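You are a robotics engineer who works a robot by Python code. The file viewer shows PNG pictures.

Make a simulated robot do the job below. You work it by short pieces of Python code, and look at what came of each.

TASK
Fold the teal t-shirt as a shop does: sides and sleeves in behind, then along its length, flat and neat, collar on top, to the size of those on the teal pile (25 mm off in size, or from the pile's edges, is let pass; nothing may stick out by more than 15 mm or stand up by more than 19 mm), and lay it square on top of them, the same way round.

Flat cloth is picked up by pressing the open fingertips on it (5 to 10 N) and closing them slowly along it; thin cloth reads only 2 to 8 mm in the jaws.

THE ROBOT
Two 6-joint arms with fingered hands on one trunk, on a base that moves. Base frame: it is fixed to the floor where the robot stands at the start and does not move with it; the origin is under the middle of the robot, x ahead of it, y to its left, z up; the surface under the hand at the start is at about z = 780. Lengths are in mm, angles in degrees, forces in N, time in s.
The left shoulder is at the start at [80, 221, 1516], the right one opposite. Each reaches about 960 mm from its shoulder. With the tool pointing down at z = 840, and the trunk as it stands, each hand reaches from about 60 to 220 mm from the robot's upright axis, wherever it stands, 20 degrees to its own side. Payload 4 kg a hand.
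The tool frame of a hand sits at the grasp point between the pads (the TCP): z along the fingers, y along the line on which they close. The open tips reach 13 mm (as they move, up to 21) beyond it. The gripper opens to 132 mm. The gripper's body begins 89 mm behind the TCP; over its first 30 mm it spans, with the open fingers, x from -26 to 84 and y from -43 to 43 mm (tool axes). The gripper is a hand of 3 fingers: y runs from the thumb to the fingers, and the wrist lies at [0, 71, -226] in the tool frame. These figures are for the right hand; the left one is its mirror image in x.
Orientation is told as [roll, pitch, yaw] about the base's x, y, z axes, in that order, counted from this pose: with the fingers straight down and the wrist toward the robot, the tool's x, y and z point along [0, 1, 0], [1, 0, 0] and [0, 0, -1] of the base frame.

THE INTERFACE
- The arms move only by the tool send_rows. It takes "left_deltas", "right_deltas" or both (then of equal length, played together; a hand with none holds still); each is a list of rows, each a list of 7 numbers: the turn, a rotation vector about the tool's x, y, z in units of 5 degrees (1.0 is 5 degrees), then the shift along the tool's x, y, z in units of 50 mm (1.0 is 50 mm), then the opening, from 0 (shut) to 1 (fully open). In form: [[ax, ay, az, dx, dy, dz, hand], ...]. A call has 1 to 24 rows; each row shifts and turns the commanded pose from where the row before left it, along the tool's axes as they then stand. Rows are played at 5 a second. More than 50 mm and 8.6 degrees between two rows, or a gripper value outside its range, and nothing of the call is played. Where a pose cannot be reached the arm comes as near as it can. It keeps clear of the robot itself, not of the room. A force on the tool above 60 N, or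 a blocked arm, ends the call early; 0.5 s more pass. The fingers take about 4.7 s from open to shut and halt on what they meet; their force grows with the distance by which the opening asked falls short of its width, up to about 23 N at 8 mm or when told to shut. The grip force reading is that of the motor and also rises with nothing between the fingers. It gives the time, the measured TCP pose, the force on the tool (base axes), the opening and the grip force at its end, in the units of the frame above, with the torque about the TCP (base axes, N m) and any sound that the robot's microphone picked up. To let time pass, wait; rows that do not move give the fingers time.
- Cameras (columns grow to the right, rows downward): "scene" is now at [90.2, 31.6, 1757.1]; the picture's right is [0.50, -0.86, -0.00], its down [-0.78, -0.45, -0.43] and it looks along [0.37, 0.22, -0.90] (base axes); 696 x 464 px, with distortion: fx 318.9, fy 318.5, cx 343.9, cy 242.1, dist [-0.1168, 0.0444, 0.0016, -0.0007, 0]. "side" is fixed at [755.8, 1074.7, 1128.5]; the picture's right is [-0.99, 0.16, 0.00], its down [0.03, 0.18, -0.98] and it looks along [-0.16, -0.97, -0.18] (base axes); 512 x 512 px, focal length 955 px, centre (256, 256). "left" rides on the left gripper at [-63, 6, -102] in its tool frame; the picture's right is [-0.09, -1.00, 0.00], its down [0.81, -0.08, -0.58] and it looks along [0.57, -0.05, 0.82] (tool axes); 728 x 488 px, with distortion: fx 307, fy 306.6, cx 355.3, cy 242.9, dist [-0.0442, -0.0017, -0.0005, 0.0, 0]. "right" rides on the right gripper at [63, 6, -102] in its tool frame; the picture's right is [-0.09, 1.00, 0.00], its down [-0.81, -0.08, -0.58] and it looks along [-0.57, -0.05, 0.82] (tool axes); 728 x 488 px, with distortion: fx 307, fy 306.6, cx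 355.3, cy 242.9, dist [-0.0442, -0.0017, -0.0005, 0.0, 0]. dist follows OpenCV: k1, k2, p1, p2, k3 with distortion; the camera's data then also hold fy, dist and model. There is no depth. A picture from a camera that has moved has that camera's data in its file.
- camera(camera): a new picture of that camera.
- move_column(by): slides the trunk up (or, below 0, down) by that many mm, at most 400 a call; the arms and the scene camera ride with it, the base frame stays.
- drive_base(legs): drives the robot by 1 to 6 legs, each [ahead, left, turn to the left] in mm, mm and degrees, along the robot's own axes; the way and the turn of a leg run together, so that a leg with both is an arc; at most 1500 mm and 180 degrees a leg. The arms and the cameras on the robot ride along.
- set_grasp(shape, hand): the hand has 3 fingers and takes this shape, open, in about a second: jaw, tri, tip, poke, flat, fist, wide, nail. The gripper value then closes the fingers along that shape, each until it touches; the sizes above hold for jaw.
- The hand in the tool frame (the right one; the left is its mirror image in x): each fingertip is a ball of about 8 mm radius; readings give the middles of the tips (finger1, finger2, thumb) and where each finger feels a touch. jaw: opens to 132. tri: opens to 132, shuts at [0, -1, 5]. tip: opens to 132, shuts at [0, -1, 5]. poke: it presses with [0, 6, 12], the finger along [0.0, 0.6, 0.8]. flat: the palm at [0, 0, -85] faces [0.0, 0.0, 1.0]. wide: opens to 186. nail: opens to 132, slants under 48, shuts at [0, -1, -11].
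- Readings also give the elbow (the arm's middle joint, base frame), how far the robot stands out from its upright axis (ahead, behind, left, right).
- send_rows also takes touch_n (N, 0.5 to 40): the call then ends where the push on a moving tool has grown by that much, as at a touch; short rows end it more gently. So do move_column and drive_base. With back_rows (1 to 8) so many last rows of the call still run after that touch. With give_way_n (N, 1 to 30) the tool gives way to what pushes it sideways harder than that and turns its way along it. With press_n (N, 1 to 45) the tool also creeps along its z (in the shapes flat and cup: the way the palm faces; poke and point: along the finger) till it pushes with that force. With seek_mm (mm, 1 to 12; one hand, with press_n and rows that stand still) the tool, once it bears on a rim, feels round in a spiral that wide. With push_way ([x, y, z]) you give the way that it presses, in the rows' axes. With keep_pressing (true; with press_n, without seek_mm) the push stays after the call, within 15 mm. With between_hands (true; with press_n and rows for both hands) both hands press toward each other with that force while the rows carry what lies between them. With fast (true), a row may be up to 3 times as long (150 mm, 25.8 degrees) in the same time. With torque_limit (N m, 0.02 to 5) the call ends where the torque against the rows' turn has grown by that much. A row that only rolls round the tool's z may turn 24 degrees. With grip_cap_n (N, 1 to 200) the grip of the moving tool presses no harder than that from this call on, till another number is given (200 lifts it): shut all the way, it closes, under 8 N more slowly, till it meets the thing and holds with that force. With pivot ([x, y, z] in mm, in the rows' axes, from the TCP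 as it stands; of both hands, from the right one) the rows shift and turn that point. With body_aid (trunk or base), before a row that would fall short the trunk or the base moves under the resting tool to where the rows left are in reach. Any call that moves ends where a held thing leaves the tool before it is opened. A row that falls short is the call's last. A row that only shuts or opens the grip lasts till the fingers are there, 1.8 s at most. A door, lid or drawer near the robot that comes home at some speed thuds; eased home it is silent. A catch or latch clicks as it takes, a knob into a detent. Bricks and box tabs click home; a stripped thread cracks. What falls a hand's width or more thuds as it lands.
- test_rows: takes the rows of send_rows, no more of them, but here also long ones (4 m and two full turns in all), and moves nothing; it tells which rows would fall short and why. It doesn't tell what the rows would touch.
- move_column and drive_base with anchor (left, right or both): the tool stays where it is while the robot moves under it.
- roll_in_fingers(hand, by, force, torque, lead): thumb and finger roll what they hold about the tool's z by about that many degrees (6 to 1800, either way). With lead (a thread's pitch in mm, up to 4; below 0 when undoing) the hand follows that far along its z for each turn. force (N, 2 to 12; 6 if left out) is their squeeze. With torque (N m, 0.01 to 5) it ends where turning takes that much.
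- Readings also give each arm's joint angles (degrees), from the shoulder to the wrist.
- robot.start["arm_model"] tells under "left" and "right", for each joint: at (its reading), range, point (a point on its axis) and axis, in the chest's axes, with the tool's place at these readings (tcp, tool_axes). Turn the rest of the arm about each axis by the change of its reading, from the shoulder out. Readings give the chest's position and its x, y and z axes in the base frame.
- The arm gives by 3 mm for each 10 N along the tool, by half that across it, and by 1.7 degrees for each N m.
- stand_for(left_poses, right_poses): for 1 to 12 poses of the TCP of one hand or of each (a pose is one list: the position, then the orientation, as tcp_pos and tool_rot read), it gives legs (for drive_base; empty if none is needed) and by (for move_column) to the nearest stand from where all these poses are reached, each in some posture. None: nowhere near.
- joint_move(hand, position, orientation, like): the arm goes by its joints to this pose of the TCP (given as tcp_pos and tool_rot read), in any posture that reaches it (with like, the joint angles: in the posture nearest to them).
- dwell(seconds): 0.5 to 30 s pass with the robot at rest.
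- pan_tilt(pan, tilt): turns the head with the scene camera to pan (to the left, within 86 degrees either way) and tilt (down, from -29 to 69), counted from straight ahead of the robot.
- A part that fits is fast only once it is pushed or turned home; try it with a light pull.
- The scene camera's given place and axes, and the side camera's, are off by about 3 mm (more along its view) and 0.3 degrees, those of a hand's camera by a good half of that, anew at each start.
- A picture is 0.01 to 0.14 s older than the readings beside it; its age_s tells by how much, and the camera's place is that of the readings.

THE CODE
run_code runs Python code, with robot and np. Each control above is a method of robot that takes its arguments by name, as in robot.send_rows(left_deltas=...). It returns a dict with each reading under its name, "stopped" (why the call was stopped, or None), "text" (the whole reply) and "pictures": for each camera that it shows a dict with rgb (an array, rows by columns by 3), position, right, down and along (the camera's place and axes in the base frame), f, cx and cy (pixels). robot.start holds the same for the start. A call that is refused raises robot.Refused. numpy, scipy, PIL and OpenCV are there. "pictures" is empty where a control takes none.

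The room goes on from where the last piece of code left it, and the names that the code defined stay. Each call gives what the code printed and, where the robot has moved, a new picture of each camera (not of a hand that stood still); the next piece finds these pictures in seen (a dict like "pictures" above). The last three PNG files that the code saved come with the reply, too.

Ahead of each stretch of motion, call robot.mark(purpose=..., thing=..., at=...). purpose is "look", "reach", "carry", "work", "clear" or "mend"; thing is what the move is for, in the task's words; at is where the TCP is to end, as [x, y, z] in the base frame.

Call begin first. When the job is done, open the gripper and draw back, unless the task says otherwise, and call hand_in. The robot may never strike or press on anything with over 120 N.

Request:
begin()

```text
The code runs in /workdir/runs/start0.
clock: 0.0
left_tcp_pos: [728.4, 221.1, 999.1]
left_tool_rot: [0.0, -28.6, -0.1]
left_force: [0.0, 0.0, 0.0]
left_ft_torque: [0.0, 0.0, 0.0]
left_gripper_width: 132.0
left_gripper_force: 0.0
left_shape: jaw
left_fingertips: [[-12.6, 73.5, 4.4], [11.6, 73.4, 4.7], [-0.9, -74.8, 4.2]]
left_joint angles: [0.0, 36.5, 0.0, 59.4, 0.0, -107.0, -0.1]
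left_elbow: [333.0, 221.0, 1237.0]
right_tcp_pos: [676.4, -97.9, 1044.1]
right_tool_rot: [0.0, 0.4, 0.1]
right_force: [0.0, 0.0, 0.0]
right_ft_torque: [0.0, 0.0, 0.0]
right_gripper_width: 132.0
right_gripper_force: 0.0
right_shape: jaw
right_fingertips: [[12.0, 73.5, 5.1], [-11.0, 73.2, 4.8], [-0.2, -75.1, 4.0]]
right_joint angles: [-10.5, 69.9, 0.0, 0.6, 7.1, -110.0, 10.4]
right_elbow: [439.0, -155.0, 1423.0]
trunk travel left (down, up): [-768.0, 72.0]
robot x, y, heading: [-0.7, -3.1, 0.2]
stands out: [810.0, 290.0, 290.0, 300.0]
chest position: [6.0, 0.6, 1515.6]
chest axes: [[1.0, 0.0, -0.004], [0.0, 1.0, -0.0004], [0.004, 0.0004, 1.0]]
head pan, tilt: [30.1, 64.4]
at 0 s; pictures: scene, right, left, side
```

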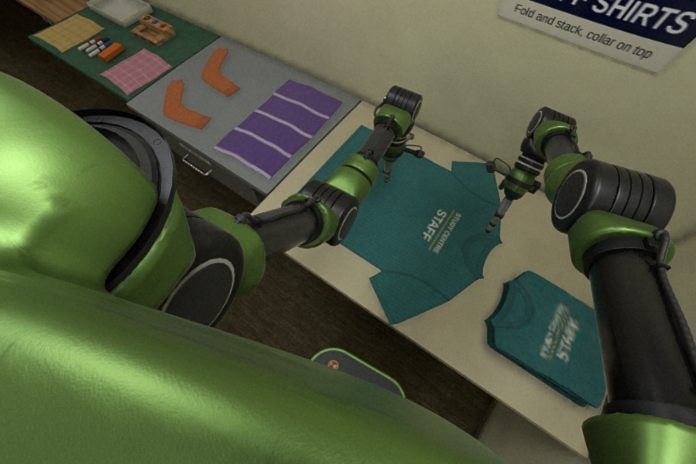

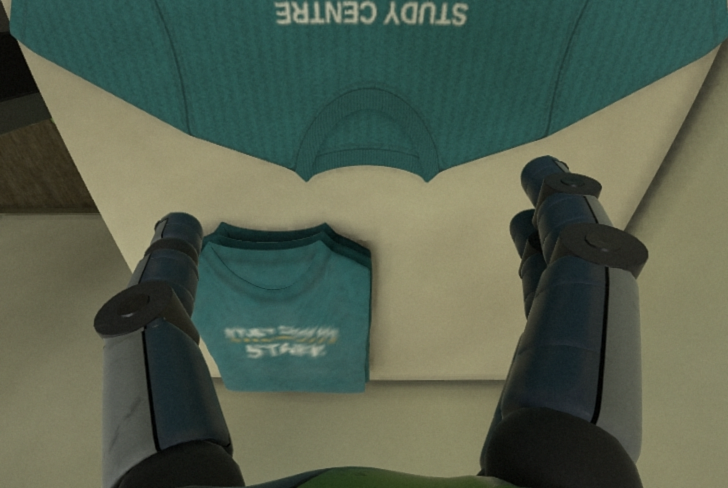

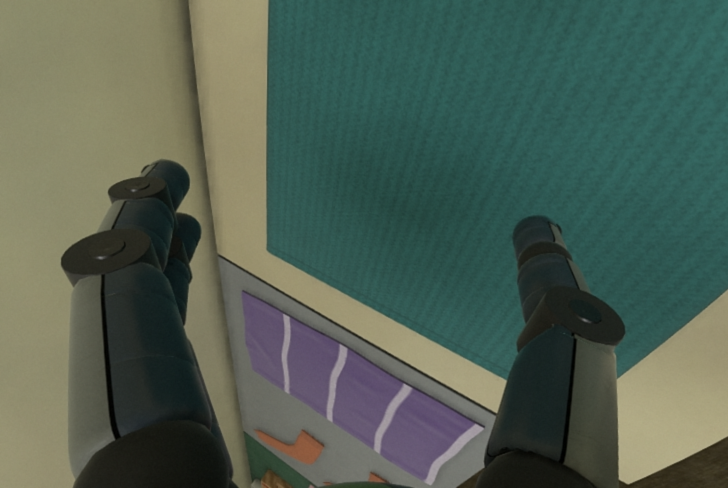

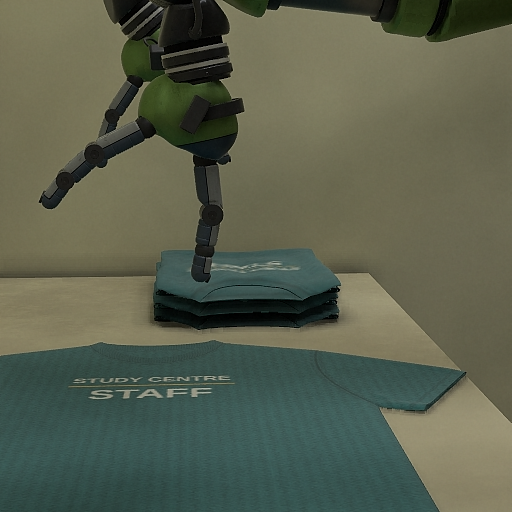

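```python
import cv2, json
from PIL import Image
print(robot.start.keys())
for k,v in robot.start['pictures'].items():
    print(k,{a:(b if a!='rgb' else b.shape) for a,b in v.items()})
print(json.dumps(robot.start['arm_model'])[:3000] if isinstance(robot.start['arm_model'],dict) else robot.start['arm_model'])
def save(name,rgb,s=2,box=None):
    im=Image.fromarray(rgb)
    if box: im=im.crop(box)
    im=im.resize((int(im.width*s),int(im.height*s)),Image.LANCZOS); im.save(name)
P=robot.start['pictures']
save('a.png',P['scene']['rgb'],3.5,(250,70,660,440))
save('b.png',P['right']['rgb'],2)
save('c.png',P['side']['rgb'],2.5)
```

```text
dict_keys(['stopped', 'text', 'clock', 'left_tcp_pos', 'left_tool_rot', 'left_force', 'left_ft_torque', 'left_gripper_width', 'left_gripper_force', 'left_shape', 'left_fingertips', 'left_joint angles', 'left_elbow', 'right_tcp_pos', 'right_tool_rot', 'right_force', 'right_ft_torque', 'right_gripper_width', 'right_gripper_force', 'right_shape', 'right_fingertips', 'right_joint angles', 'right_elbow', 'trunk travel left (down, up)', 'robot x, y, heading', 'stands out', 'chest position', 'chest axes', 'head pan, tilt', 'pictures', 'arm_model'])
scene {'position': array([  90.2,   31.6, 1757.1]), 'right': array([ 0.5021, -0.8648, -0.0017]), 'down': array([-0.7813, -0.4528, -0.4295]), 'along': array([ 0.3707,  0.2169, -0.9031]), 'f': 318.9, 'cx': 343.9, 'cy': 242.1, 'fy': 318.5, 'dist': array([-0.1168,  0.0444,  0.0016, -0.0007,  0.    ]), 'model': 'radial', 'age_s': 0.039, 'rgb': (464, 696, 3)}
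right {'position': array([ 683.2,  -34.4, 1146.8]), 'right': array([ 0.9959, -0.0907, -0.0059]), 'down': array([-0.0707, -0.814 ,  0.5767]), 'along': array([-0.0571, -0.5739, -0.8169]), 'f': 307.0, 'cx': 355.3, 'cy': 242.9, 'fy': 306.6, 'dist': array([-0.0442, -0.0017, -0.0005,  0.    ,  0.    ]), 'model': 'radial', 'age_s': 0.046, 'rgb': (488, 728, 3)}
left {'position': array([ 684.4,  157.7, 1091.2]), 'right': array([-0.8741, -0.0929, -0.4769]), 'down': array([-0.3416,  0.8154,  0.4673]), 'along': array([ 0.3454,  0.5714, -0.7445]), 'f': 307.0, 'cx': 355.3, 'cy': 242.9, 'fy': 306.6, 'dist': array([-0.0442, -0.0017, -0.0005,  0.    ,  0.    ]), 'model': 'radial', 'age_s': 0.051, 'rgb': (488, 728, 3)}
side {'position': array([ 755.8, 1074.7, 1128.5]), 'right': array([-0.9866,  0.163 ,  0.    ]), 'down': array([ 0.029 ,  0.1756, -0.984 ]), 'along': array([-0.1604, -0.9709, -0.178 ]), 'f': 955.4, 'cx': 256.0, 'cy': 256.0, 'age_s': 0.038, 'rgb': (512, 512, 3)}
{"left": {"at": [-0.01, 36.48, 0.0, 59.38, -0.03, -107.03, -0.07], "range": [[-107.0, 107.0], [-66.0, 124.0], [0.0, 0.0], [2.0, 147.0], [-164.0, 164.0], [-115.0, 115.0], [-172.0, 172.0]], "point": [[73.5, 220.2, 104.1], [74.0, 220.2, 0.5], [141.2, 220.3, -89.7], [328.5, 220.3, -277.4], [441.4, 220.3, -303.6], [672.6, 220.2, -278.9], [659.3, 220.3, -347.6]], "axis": [[-0.004, -0.0004, 1.0], [-0.0003, -1.0, -0.0004], [0.0, 0.0, 0.0], [-0.0003, -1.0, -0.0004], [-0.9944, 0.0003, -0.106], [-0.0002, -1.0, -0.0009], [0.1899, -0.0009, 0.9818]], "slides": [false, false, false, false, false, false, false], "tcp": [720.4, 220.3, -510.5], "tool_axes": [[0.0014, 1.0, 0.0006], [0.8742, -0.0016, 0.4856], [0.4856, -0.0002, -0.8742]]}, "right": {"at": [-10.46, 69.9, 0.0, 0.55, 7.13, -109.99, 10.41], "range": [[-107.0, 107.0], [-66.0,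 124.0], [0.0, 0.0], [2.0, 147.0], [-164.0, 164.0], [-115.0, 115.0], [-172.0, 172.0]], "point": [[73.5, -221.5, 104.0], [74.0, -221.4, 0.4], [178.0, -202.2, -37.9], [433.5, -155.1, -91.4], [522.7, -138.7, -163.5], [738.5, -98.9, -240.4], [693.6, -98.9, -294.1]], "axis": [[0.004, 0.0004, -1.0], [0.1815, -0.9834, 0.0003], [0.0, 0.0, 0.0], [0.1815, -0.9834, 0.0003], [0.928, 0.1712, -0.3309], [0.1397, -0.9833, -0.1168], [-0.6418, -0.0001, -0.7669]], "slides": [false, false, false, false, false, false, false], "tcp": [668.1, -98.8, -466.1], "tool_axes": [[-0.0011, 1.0, 0.0008], [1.0, 0.0011, 0.0013], [0.0013, 0.0008, -1.0]]}}
at 0 s; pictures: a.png, b.png, c.png
```

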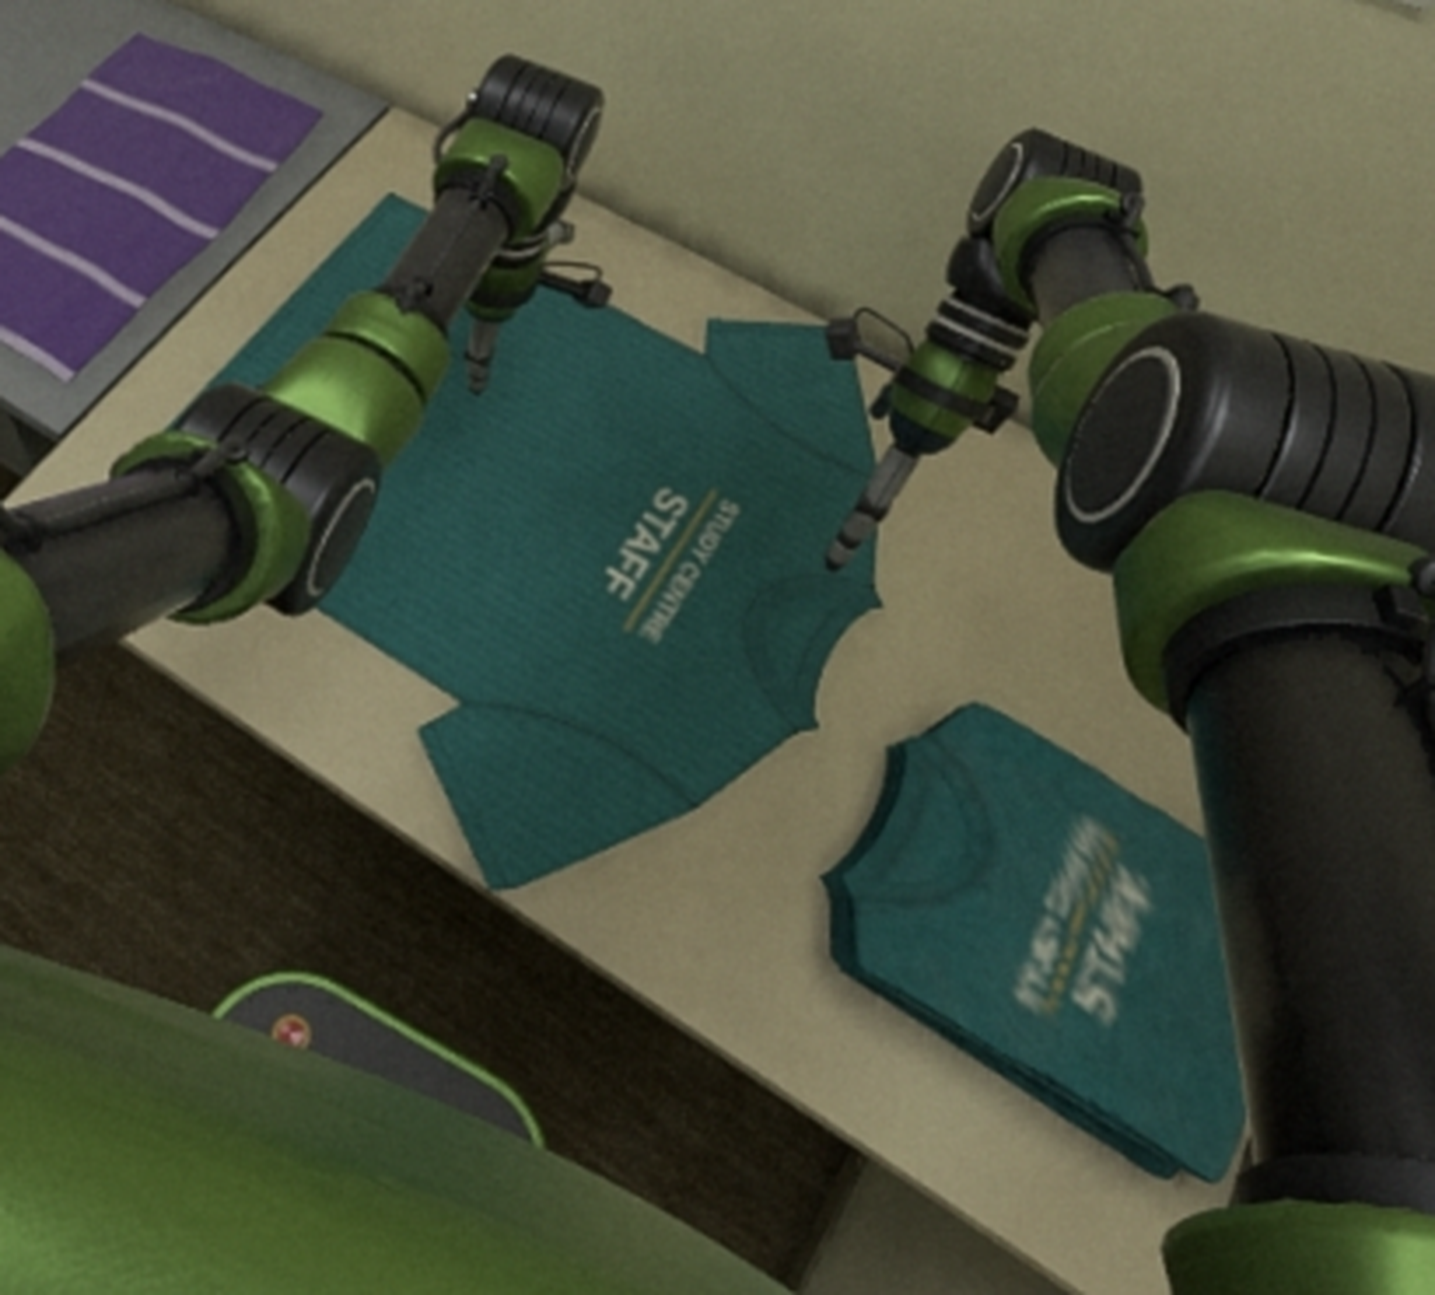

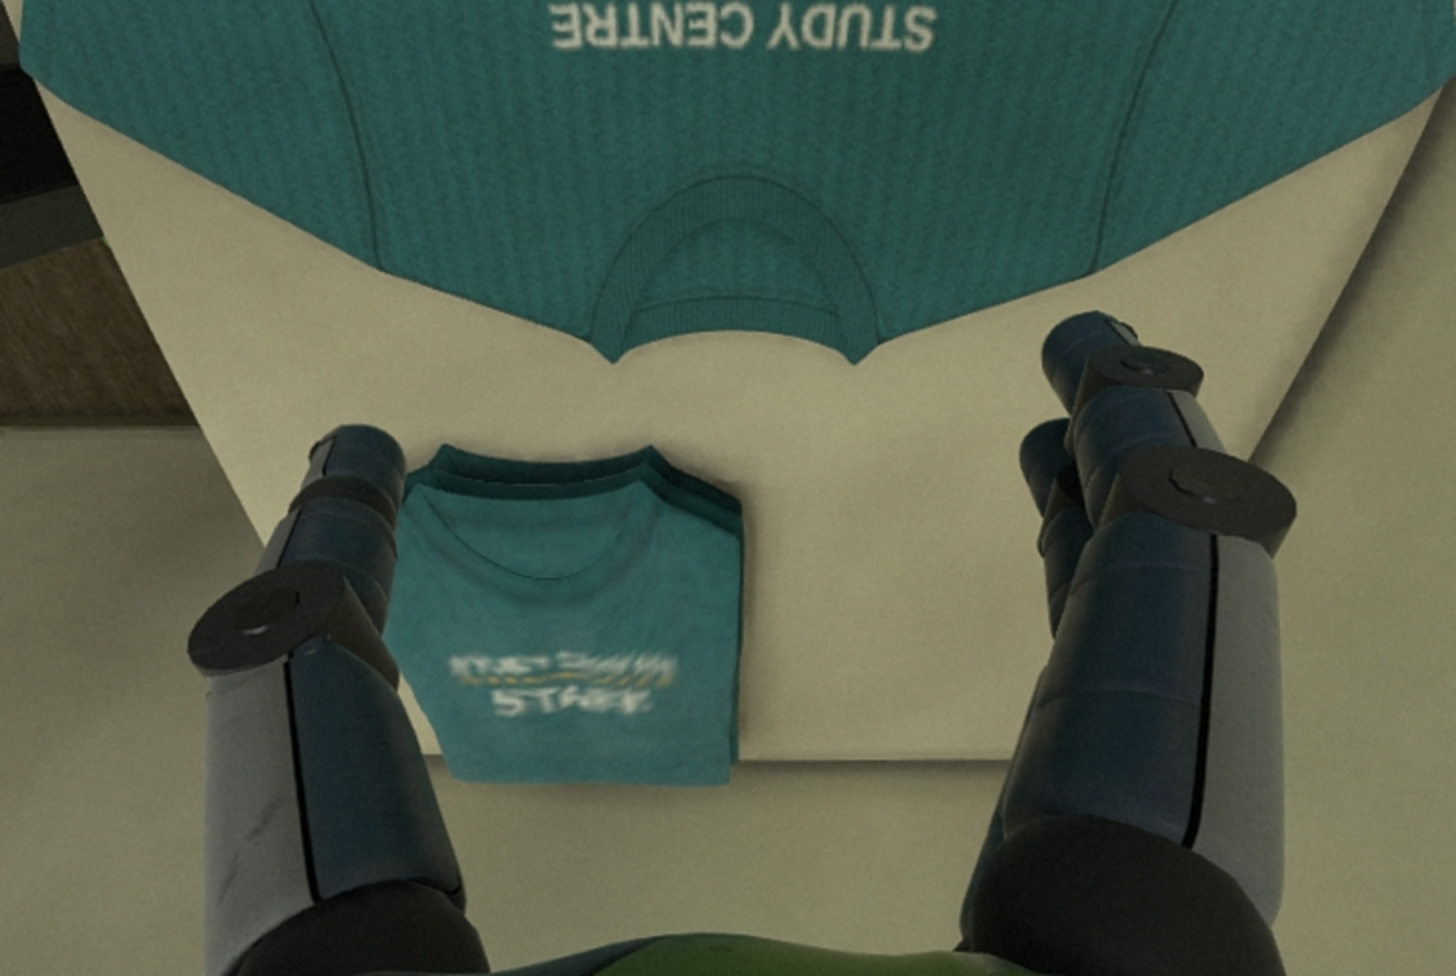

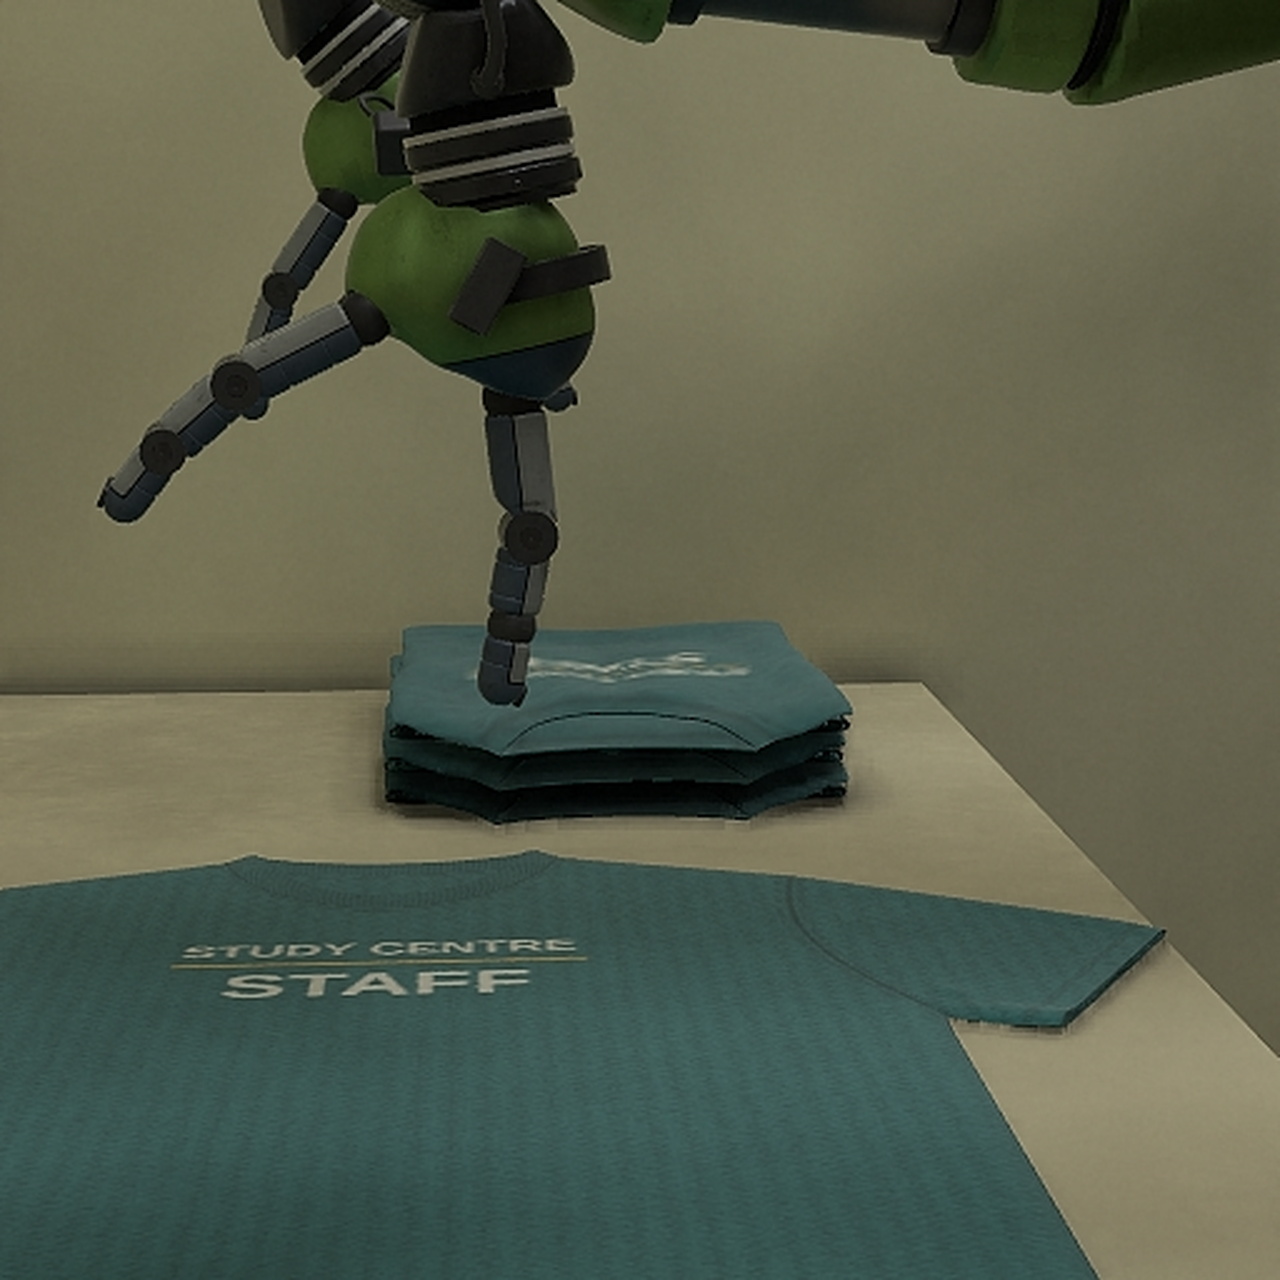

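```python
from PIL import ImageDraw
def proj(c,X):
    X=np.asarray(X,float); d=X-np.asarray(c['position'])
    x=d@np.asarray(c['right']); y=d@np.asarray(c['down']); z=d@np.asarray(c['along'])
    z=np.where(z<1,np.nan,z)
    x=x/z;y=y/z
    if 'dist' in c:
        k1,k2,p1,p2,k3=c['dist']; r2=x*x+y*y
        r2=np.where(r2>3.2,np.nan,r2)
        rad=1+k1*r2+k2*r2*r2+k3*r2**3
        x,y=x*rad+2*p1*x*y+p2*(r2+2*x*x), y*rad+p1*(r2+2*y*y)+2*p2*x*y
    return np.stack([c['f']*x+c['cx'], c.get('fy',c['f'])*y+c['cy']],-1)
def ray(c,u,v):
    K=np.array([[c['f'],0,c['cx']],[0,c.get('fy',c['f']),c['cy']],[0,0,1.]])
    p=cv2.undistortPointsIter(np.array([[[u,v]]],float),K,np.asarray(c.get('dist',np.zeros(5)),float),None,None,(3,100,1e-9))[0,0]
    d=p[0]*np.asarray(c['right'])+p[1]*np.asarray(c['down'])+np.asarray(c['along'])
    return d/np.linalg.norm(d)
def onz(c,u,v,z=780):
    d=ray(c,u,v); o=np.asarray(c['position']); return o+d*(z-o[2])/d[2]
def tri(obs):
    A=np.zeros((3,3));b=np.zeros(3)
    for c,u,v in obs:
        d=ray(c,u,v);M=np.eye(3)-np.outer(d,d);A+=M;b+=M@np.asarray(c['position'])
    X=np.linalg.solve(A,b)
    return X,[np.round(proj(c,X)-[u,v],1) for c,u,v in obs]
def ortho(c,name=None,z=780,xr=(250,1100),yr=(-750,750),s=1.0,grid=50,gain=1.4,pts=None):
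    # picture: up = +x, right = -y
    W=int((yr[1]-yr[0])*s);H=int((xr[1]-xr[0])*s)
    yy=yr[1]-(np.arange(W)+.5)/s; xx=xr[1]-(np.arange(H)+.5)/s
    X=np.stack([np.repeat(xx[:,None],W,1),np.repeat(yy[None],H,0),np.full((H,W),z)],-1)
    uv=np.nan_to_num(proj(c,X),nan=-1e4).astype(np.float32)
    im=cv2.remap(c['rgb'],uv[...,0],uv[...,1],cv2.INTER_CUBIC)
    raw=im.copy()
    im=np.clip(im*gain,0,255).astype(np.uint8)
    I=Image.fromarray(im).convert('RGBA');O=Image.new('RGBA',I.size,(0,0,0,0));D=ImageDraw.Draw(O)
    if grid:
        for x in range(int(np.ceil(xr[0]/grid))*grid,xr[1],grid):
            v=(xr[1]-x)*s;D.line([(0,v),(W,v)],fill=(255,255,255,70 if x%100==0 else 35));D.text((2,v-11),str(x),fill=(255,255,0,255))
        for y in range(int(np.ceil(yr[0]/grid))*grid,yr[1],grid):
            u=(yr[1]-y)*s;D.line([(u,0),(u,H)],fill=(255,255,255,70 if y%100==0 else 35));D.text((u+2,2),str(y),fill=(255,255,0,255))
    if pts is not None:
        for poly in pts:
            q=[((yr[1]-p[1])*s,(xr[1]-p[0])*s) for p in poly]
            if len(q)>1: D.line(q,fill=(255,60,60,220))
            else: D.ellipse([q[0][0]-3,q[0][1]-3,q[0][0]+3,q[0][1]+3],outline=(255,60,60,255))
    if name: Image.alpha_composite(I,O).convert('RGB').save(name)
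    return raw
ortho(P['scene'],'a.png'); ortho(P['right'],'b.png'); ortho(P['left'],'c.png')
```

```text
at 0 s; pictures: a.png, b.png, c.png
```

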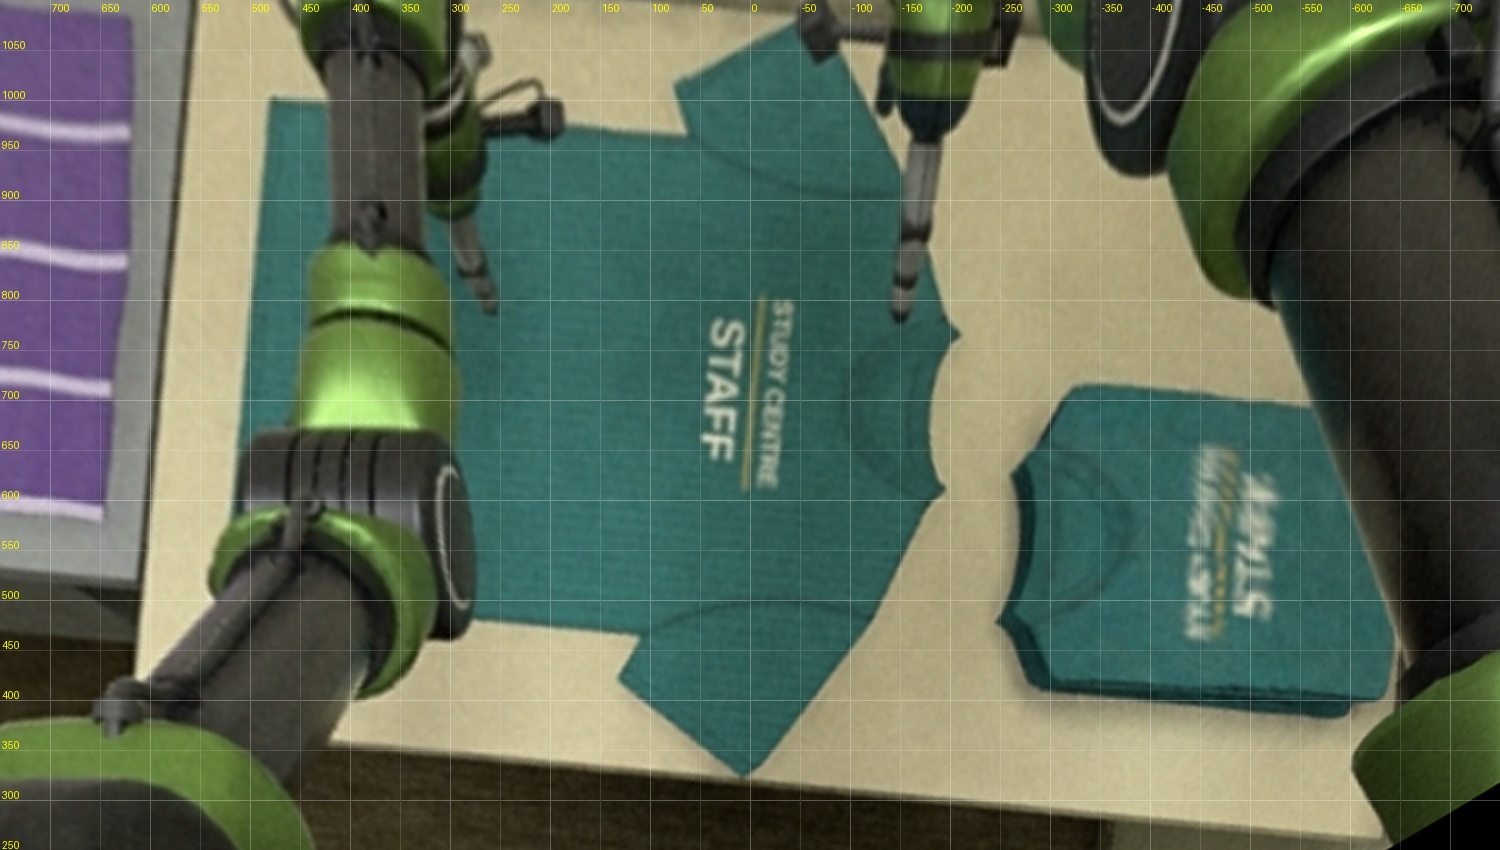

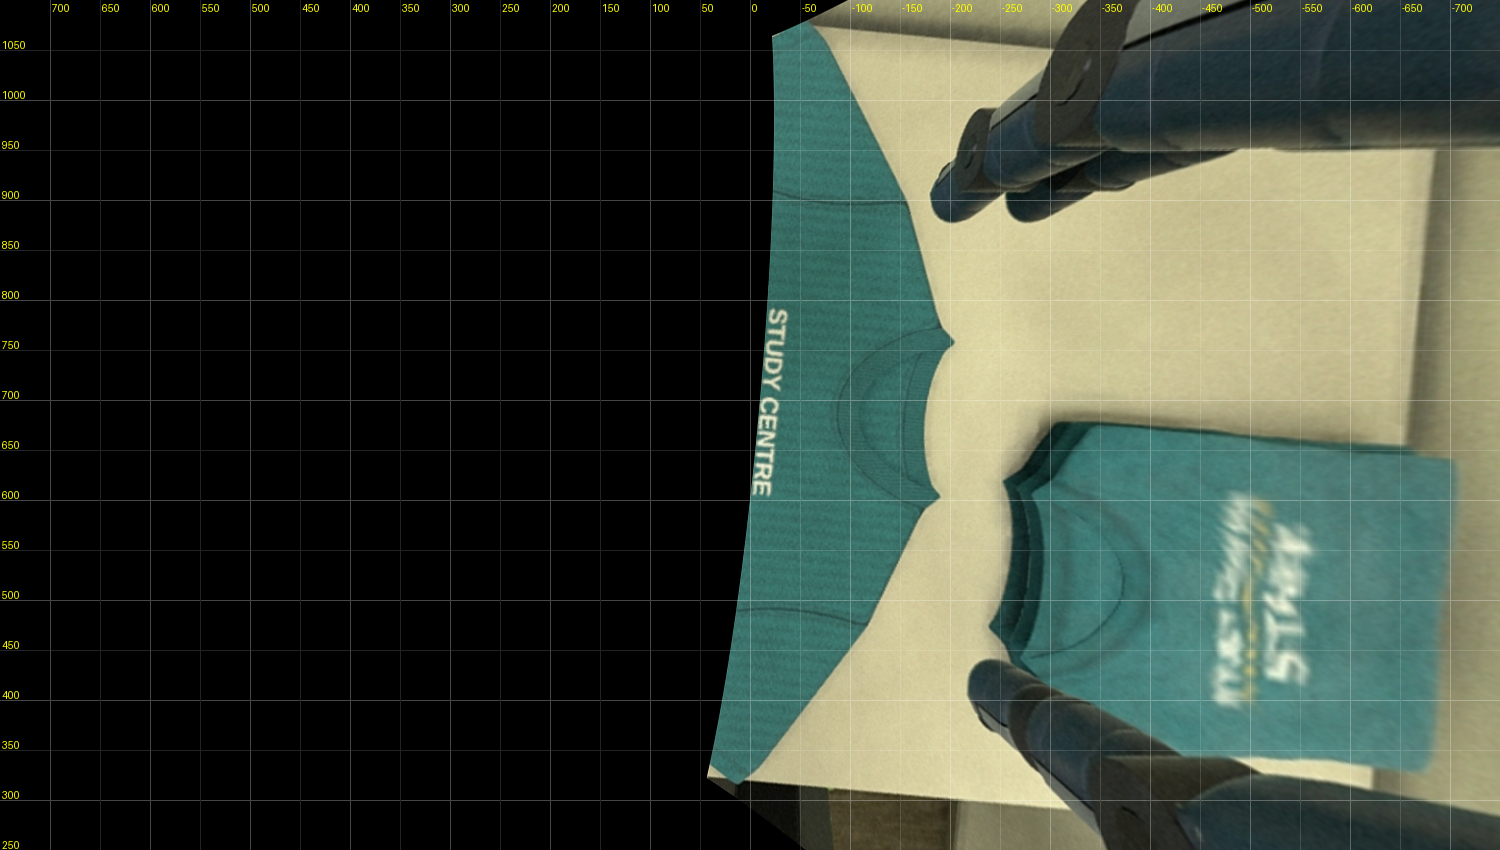

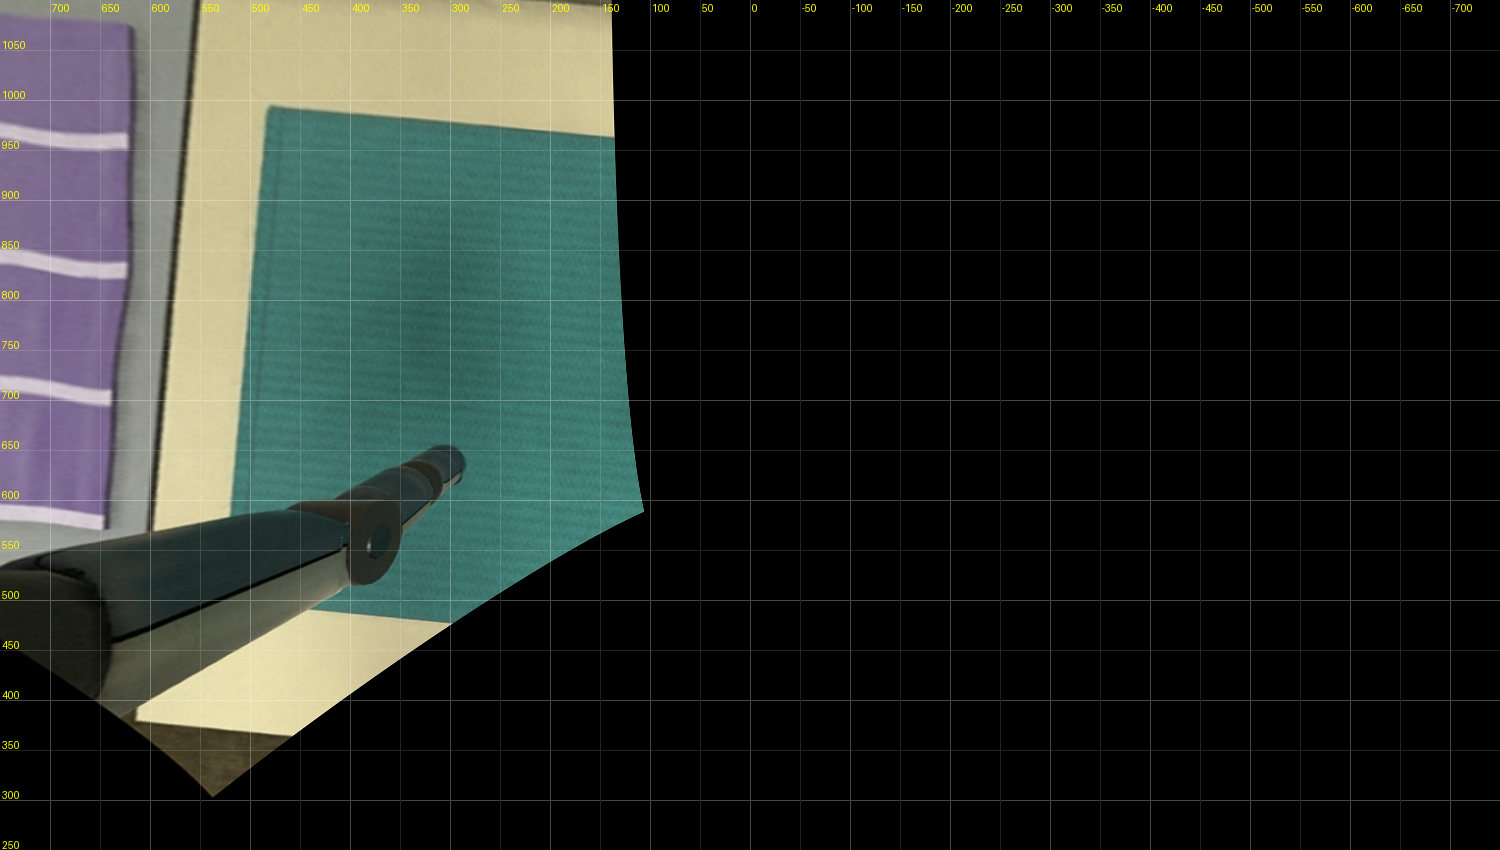

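```python
import time
S,Rr,L,Sd=P['scene'],P['right'],P['left'],P['side']
def sc(u,v): return (S,250+(u+.5)/3.5-.5,70+(v+.5)/3.5-.5)
def rr(u,v): return (Rr,(u+.5)/2-.5,(v+.5)/2-.5)
def sd(u,v): return (Sd,(u+.5)/2.5-.5,(v+.5)/2.5-.5)
np.set_printoptions(precision=1,suppress=True,linewidth=160)
for n,o in dict(collar_near=[sc(819,729),rr(613,364),sd(537,851)],collar_far=[sc(883,606),rr(858,365),sd(254,855)],
   sleeve_tip_near=[sc(497,890),sd(1167,930)],sleeve_low_near=[sc(418,733),sd(1063,1025)],armpit_near=[sc(461,705),sd(949,1017)],
   shoulder_near=[sc(700,805),rr(382,271),sd(792,877)],
   pile_collar_far_top=[sc(893,746),rr(637,479),sd(503,753)],pile_collar_near_top=[sc(824,877),sd(757,748)],
   pile_sh_far_top=[sc(974,703),rr(741,533),sd(392,722)],pile_sh_near_top=[sc(852,957),sd(852,712)],
   pile_fold_far_top=[rr(729,785),sd(404,628)],pile_fold_near_top=[sc(1220,1182),rr(455,780),sd(778,622)],
   pile_collar_far_bot=[rr(652,446),sd(497,823)],pile_collar_near_bot=[rr(444,444),sd(749,819)],
   ).items():
    X,e=tri(o); print(n,X,e)
print('table corner',onz(*sd(922,682)), 'wall/floor',onz(*sc(862,1160),z=0),onz(*sc(800,1285),z=0),onz(*rr(0,428),z=0),onz(*rr(190,428),z=0))
for z in (200,300,400): print('base front',z,onz(*sc(320,975),z=z),onz(*sc(500,1080),z=z))
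print('hem far',onz(L,267,251),'hem near?',onz(L,616,379))
ortho(Rr,'a.png',z=850,xr=(330,750),yr=(-680,-180),s=2.5)
ortho(S,'b.png',z=850,xr=(330,750),yr=(-680,-180),s=2.5)
save('c.png',np.clip(Sd['rgb']*1.8,0,255).astype(np.uint8),6,(140,235,360,345))
```

```text
collar_near [ 605.1 -193.2  781.2] [array([-1.4,  0.4]), array([1.5, 2.2]), array([-0.6, -0.9])]
collar_far [ 760.4 -207.5  781.8] [array([-1.3,  0.4]), array([0.3, 2.3]), array([-1.6, -0.7])]
sleeve_tip_near [321.2   3.3 781.5] [array([-1. ,  0.8]), array([-3.2, -1. ])]
sleeve_low_near [416.  130.2 781.5] [array([-0.3,  0.3]), array([-1.2, -0.4])]
armpit_near [460.5 108.6 780.2] [array([-0.3,  0.3]), array([-1.2, -0.5])]
shoulder_near [ 479.3 -120.5  782.4] [array([-1.8,  0.6]), array([2.3, 2.2]), array([-1.7, -1.9])]
pile_collar_far_top [ 612.5 -255.5  818.8] [array([ 0.8, -1.1]), array([-0.2,  0.5]), array([2.5, 1.8])]
pile_collar_near_top [ 467.  -239.6  820.7] [array([ 1., -1.]), array([2.6, 1.3])]
pile_sh_far_top [ 677.3 -301.8  830.8] [array([-1.3, -0.1]), array([0.1, 3.3]), array([-0.6,  0.8])]
pile_sh_near_top [ 405.7 -277.9  834.1] [array([-0.2,  0.2]), array([-0.5, -0.2])]
pile_fold_far_top [ 647.7 -607.9  834.3] [array([0.6, 0. ]), array([ 0.7, -0. ])]
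pile_fold_near_top [ 380.9 -591.   834.6] [array([-2.8,  0.6]), array([1.5, 2.6]), array([-0.6, -0.3])]
pile_collar_far_bot [ 619.9 -253.5  781. ] [array([0.2, 0. ]), array([ 0.2, -0. ])]
pile_collar_near_bot [ 474.8 -238.5  781.4] [array([ 0.5, -0.1]), array([ 0.4, -0.2])]
table corner [ 262.4 -620.8  780. ] wall/floor [ 422.3 -674.5    0. ] [ 225.  -653.4    0. ] [-1027.3  -533.2     0. ] [-540.5 -581.4    0. ]
base front 200 [243.3 138.7 200. ] [ 244.2 -133.5  200. ]
base front 300 [233.5 131.8 300. ] [ 234.4 -122.9  300. ]
base front 400 [223.6 124.9 400. ] [ 224.5 -112.3  400. ]
hem far [992.6 482.2 780. ] hem near? [490.6 441.9 780. ]
at 0 s; pictures: a.png, b.png, c.png
```

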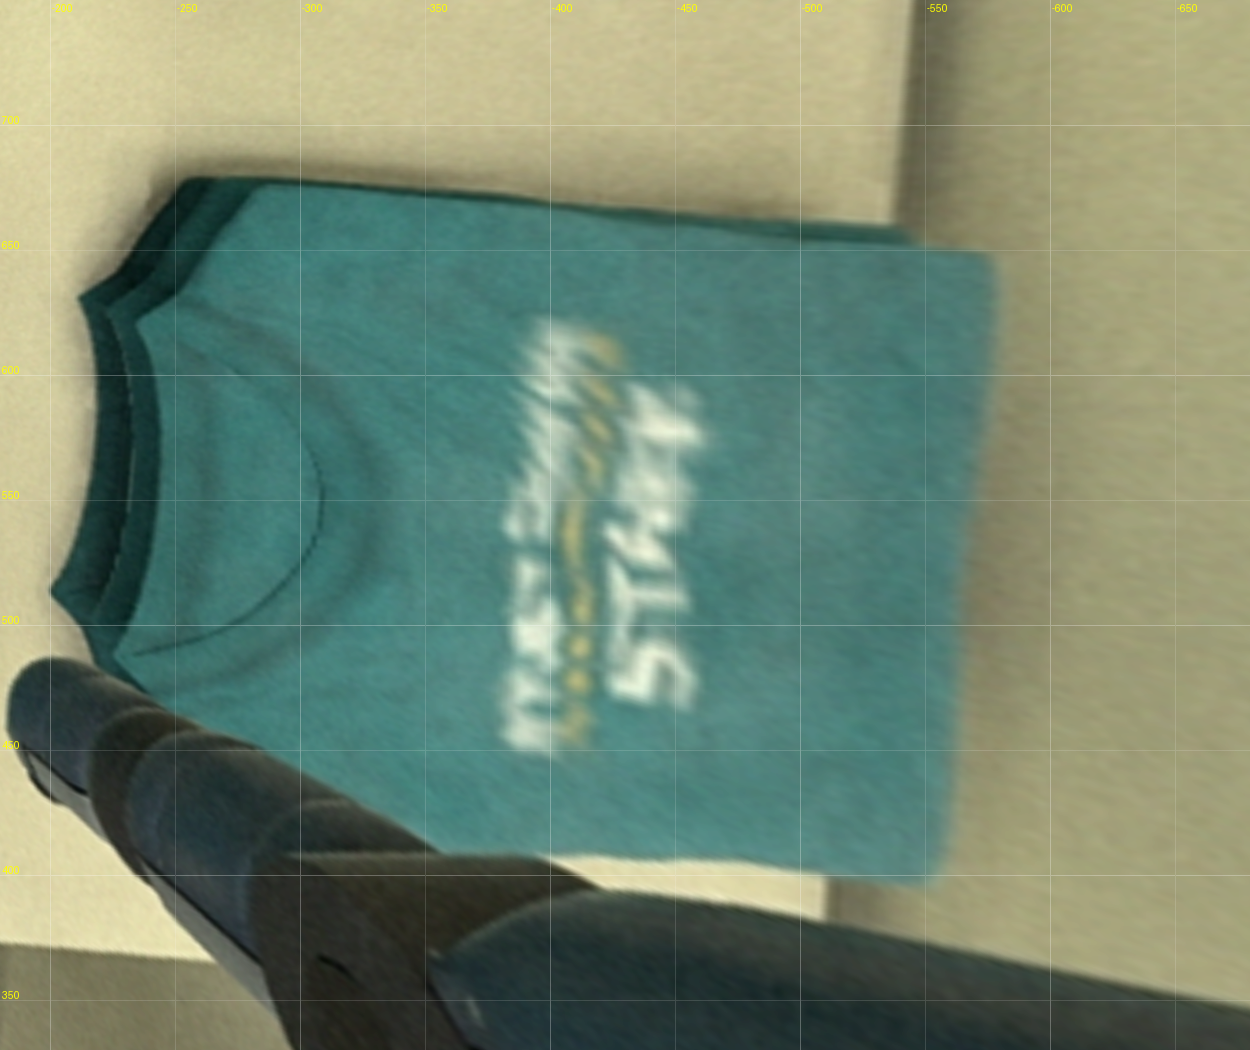

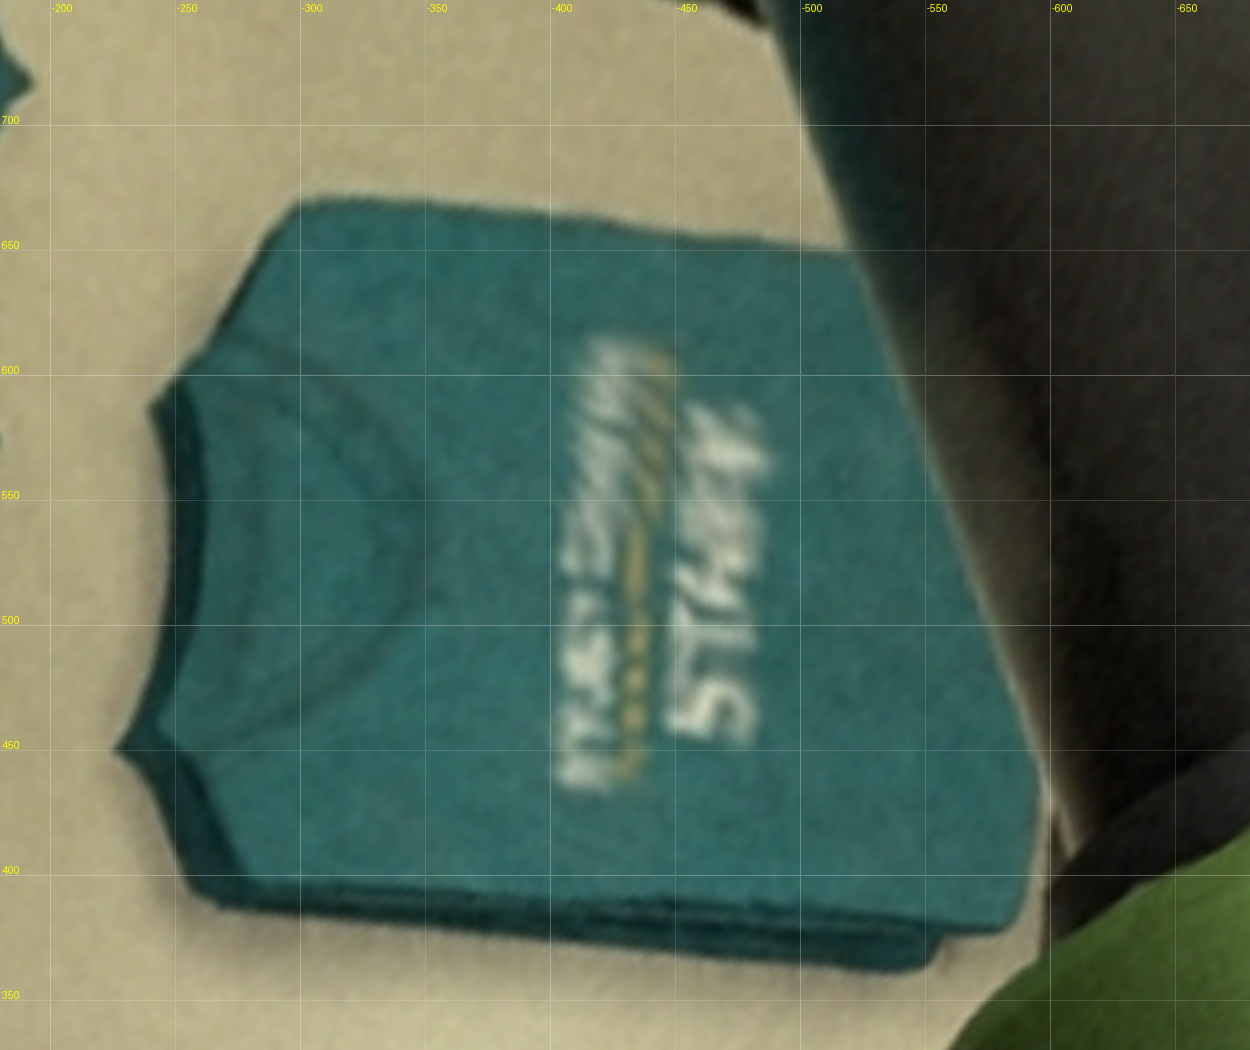

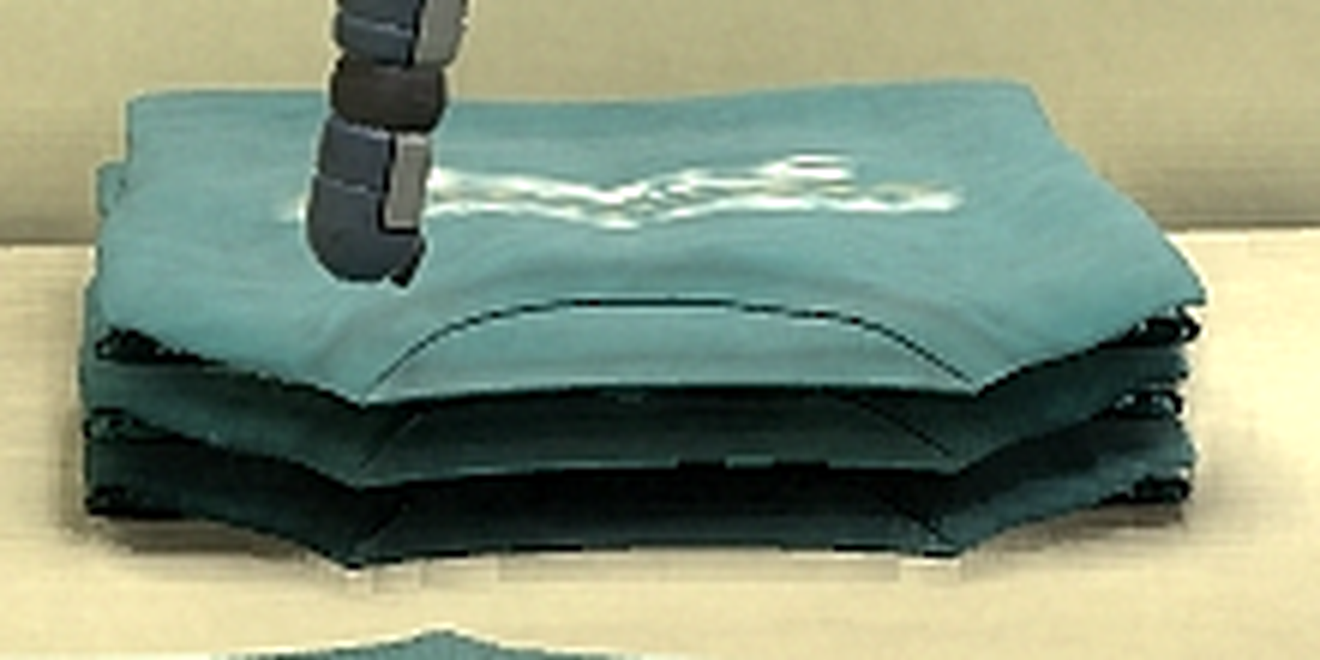

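```python
from scipy.spatial.transform import Rotation as Rot
TH=np.radians(-5.05)
U=np.array([np.cos(TH),np.sin(TH),0]);V=np.array([-np.sin(TH),np.cos(TH),0]);Z=np.array([0,0,1.])
def W(u,v,z=780): return u*U+v*V+z*Z
def T(p): p=np.asarray(p,float); return np.array([p@U,p@V,p[2]])
def orthoT(c,name=None,z=781,ur=(280,1100),vr=(-650,700),s=1.0,grid=50,gain=1.4,pts=None):
    c2=dict(c); 
    for k in('position','right','down','along'): c2[k]=T(c[k])
    return ortho(c2,name,z,ur,vr,s,grid,gain,pts)
for n,p in dict(collar_near=[605.1,-193.2,0],collar_far=[760.4,-207.5,0],sl_tip=[321.2,3.3,0],sl_low=[416,130.2,0],armpit=[460.5,108.6,0],sh=[479.3,-120.5,0],hemfar=[992.6,482.2,0],
  pcf=[612.5,-255.5,0],pcn=[467,-239.6,0],psf=[677.3,-301.8,0],psn=[405.7,-277.9,0],pff=[647.7,-607.9,0],pfn=[380.9,-591,0],pbf=[619.9,-253.5,0],pbn=[474.8,-238.5,0],tc=[262.4,-620.8,0],w1=[422.3,-674.5,0],w2=[225,-653.4,0],side=[490.6,441.9,0]).items(): print(n,T(p)[:2])
orthoT(S,'a.png');orthoT(L,'b.png');orthoT(Rr,'c.png')
AM=robot.start['arm_model']
R0=np.array([[0,1,0],[1,0,0],[0,0,-1.]]).T
def rpy2R(r): return Rot.from_euler('xyz',r,degrees=True).as_matrix()@R0
def R2rpy(R): return Rot.from_matrix(R@R0.T).as_euler('xyz',degrees=True)
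JI=[0,1,3,4,5,6]
class Arm:
    def __init__(s,h):
        m=AM[h]; s.at=np.array(m['at'])[JI]; s.rng=np.array(m['range'])[JI]; s.pt=np.array(m['point'])[JI]; a=np.array(m['axis'])[JI]; s.ax=a/np.linalg.norm(a,axis=1)[:,None]
        s.tcp=np.array(m['tcp']); u,_,vt=np.linalg.svd(np.array(m['tool_axes']).T); s.R=u@vt
        s.K=[np.array([[0,-a[2],a[1]],[a[2],0,-a[0]],[-a[1],a[0],0]]) for a in s.ax]
    def fk(s,q):
        R=np.eye(3);t=np.zeros(3);axs=[];pts=[]
        for i in range(6):
            axs.append(R@s.ax[i]);pts.append(R@s.pt[i]+t)
            a=np.radians(q[i]-s.at[i]);K=s.K[i];Ri=np.eye(3)+np.sin(a)*K+(1-np.cos(a))*K@K
            t=t+R@(s.pt[i]-Ri@s.pt[i]);R=R@Ri
        return R@s.tcp+t,R@s.R,np.array(axs),np.array(pts)
    def ik(s,p,R,q0,lim=True,it=60):
        q=np.array(q0,float)
        for k in range(it):
            pp,RR,axs,pts=s.fk(q)
            e=np.r_[p-pp,200*Rot.from_matrix(R@RR.T).as_rotvec()]
            if np.linalg.norm(e)<0.05: break
            J=np.vstack([np.cross(axs,pp-pts).T,200*axs.T])
            dq=np.degrees(np.linalg.solve(J.T@J+100*np.eye(6),J.T@e))
            dq*=min(1,20/np.abs(dq).max())
            q=q+dq
            if lim: q=np.clip(q,s.rng[:,0],s.rng[:,1])
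        return q,np.linalg.norm(e)
    def margin(s,q): return np.minimum(q-s.rng[:,0],s.rng[:,1]-q)
ARM={h:Arm(h) for h in('left','right')}
st=robot.start
for h in ARM:
    p,R,_,pts=ARM[h].fk(np.array(st[h+'_joint angles'])[JI]); C=np.array(st['chest axes']).T
    print(h,C@p+st['chest position'],R2rpy(C@R),st[h+'_tcp_pos'],st[h+'_tool_rot'])
print(st['text'])
```

```text
collar_near [ 619.8 -139.2]
collar_far [ 775.7 -139.8]
sl_tip [319.7  31.6]
sl_low [402.9 166.3]
armpit [449.2 148.7]
sh [488.  -77.8]
hemfar [946.3 567.7]
pcf [ 632.6 -200.6]
pcn [ 486.3 -197.6]
psf [ 701.2 -241. ]
psn [ 428.6 -241.1]
pff [ 698.7 -548.5]
pfn [ 431.4 -555.2]
pbf [ 639.8 -197.9]
pbn [ 494.  -195.8]
tc [ 316.  -595.3]
w1 [ 480.  -634.7]
w2 [ 281.6 -631.1]
side [449.8 483.4]
left [ 724.7  220.6 1002.5] [ -0.  -28.9  -0.1] [728.4, 221.1, 999.1] [0.0, -28.6, -0.1]
right [ 672.5  -98.  1047.1] [0.  0.1 0.1] [676.4, -97.9, 1044.1] [0.0, 0.4, 0.1]
clock: 0.0
left_tcp_pos: [728.4, 221.1, 999.1]
left_tool_rot: [0.0, -28.6, -0.1]
left_force: [0.0, 0.0, 0.0]
left_ft_torque: [0.0, 0.0, 0.0]
left_gripper_width: 132.0
left_gripper_force: 0.0
left_shape: jaw
left_fingertips: [[-12.6, 73.5, 4.4], [11.6, 73.4, 4.7], [-0.9, -74.8, 4.2]]
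left_joint angles: [0.0, 36.5, 0.0, 59.4, 0.0, -107.0, -0.1]
left_elbow: [333.0, 221.0, 1237.0]
right_tcp_pos: [676.4, -97.9, 1044.1]
right_tool_rot: [0.0, 0.4, 0.1]
right_force: [0.0, 0.0, 0.0]
right_ft_torque: [0.0, 0.0, 0.0]
right_gripper_width: 132.0
right_gripper_force: 0.0
right_shape: jaw
right_fingertips: [[12.0, 73.5, 5.1], [-11.0, 73.2, 4.8], [-0.2, -75.1, 4.0]]
right_joint angles: [-10.5, 69.9, 0.0, 0.6, 7.1, -110.0, 10.4]
right_elbow: [439.0, -155.0, 1423.0]
trunk travel left (down, up): [-768.0, 72.0]
robot x, y, heading: [-0.7, -3.1, 0.2]
stands out: [810.0, 290.0, 290.0, 300.0]
chest position: [6.0, 0.6, 1515.6]
chest axes: [[1.0, 0.0, -0.004], [0.0, 1.0, -0.0004], [0.004, 0.0004, 1.0]]
head pan, tilt: [30.1, 64.4]
at 0 s; pictures: a.png, b.png, c.png
```

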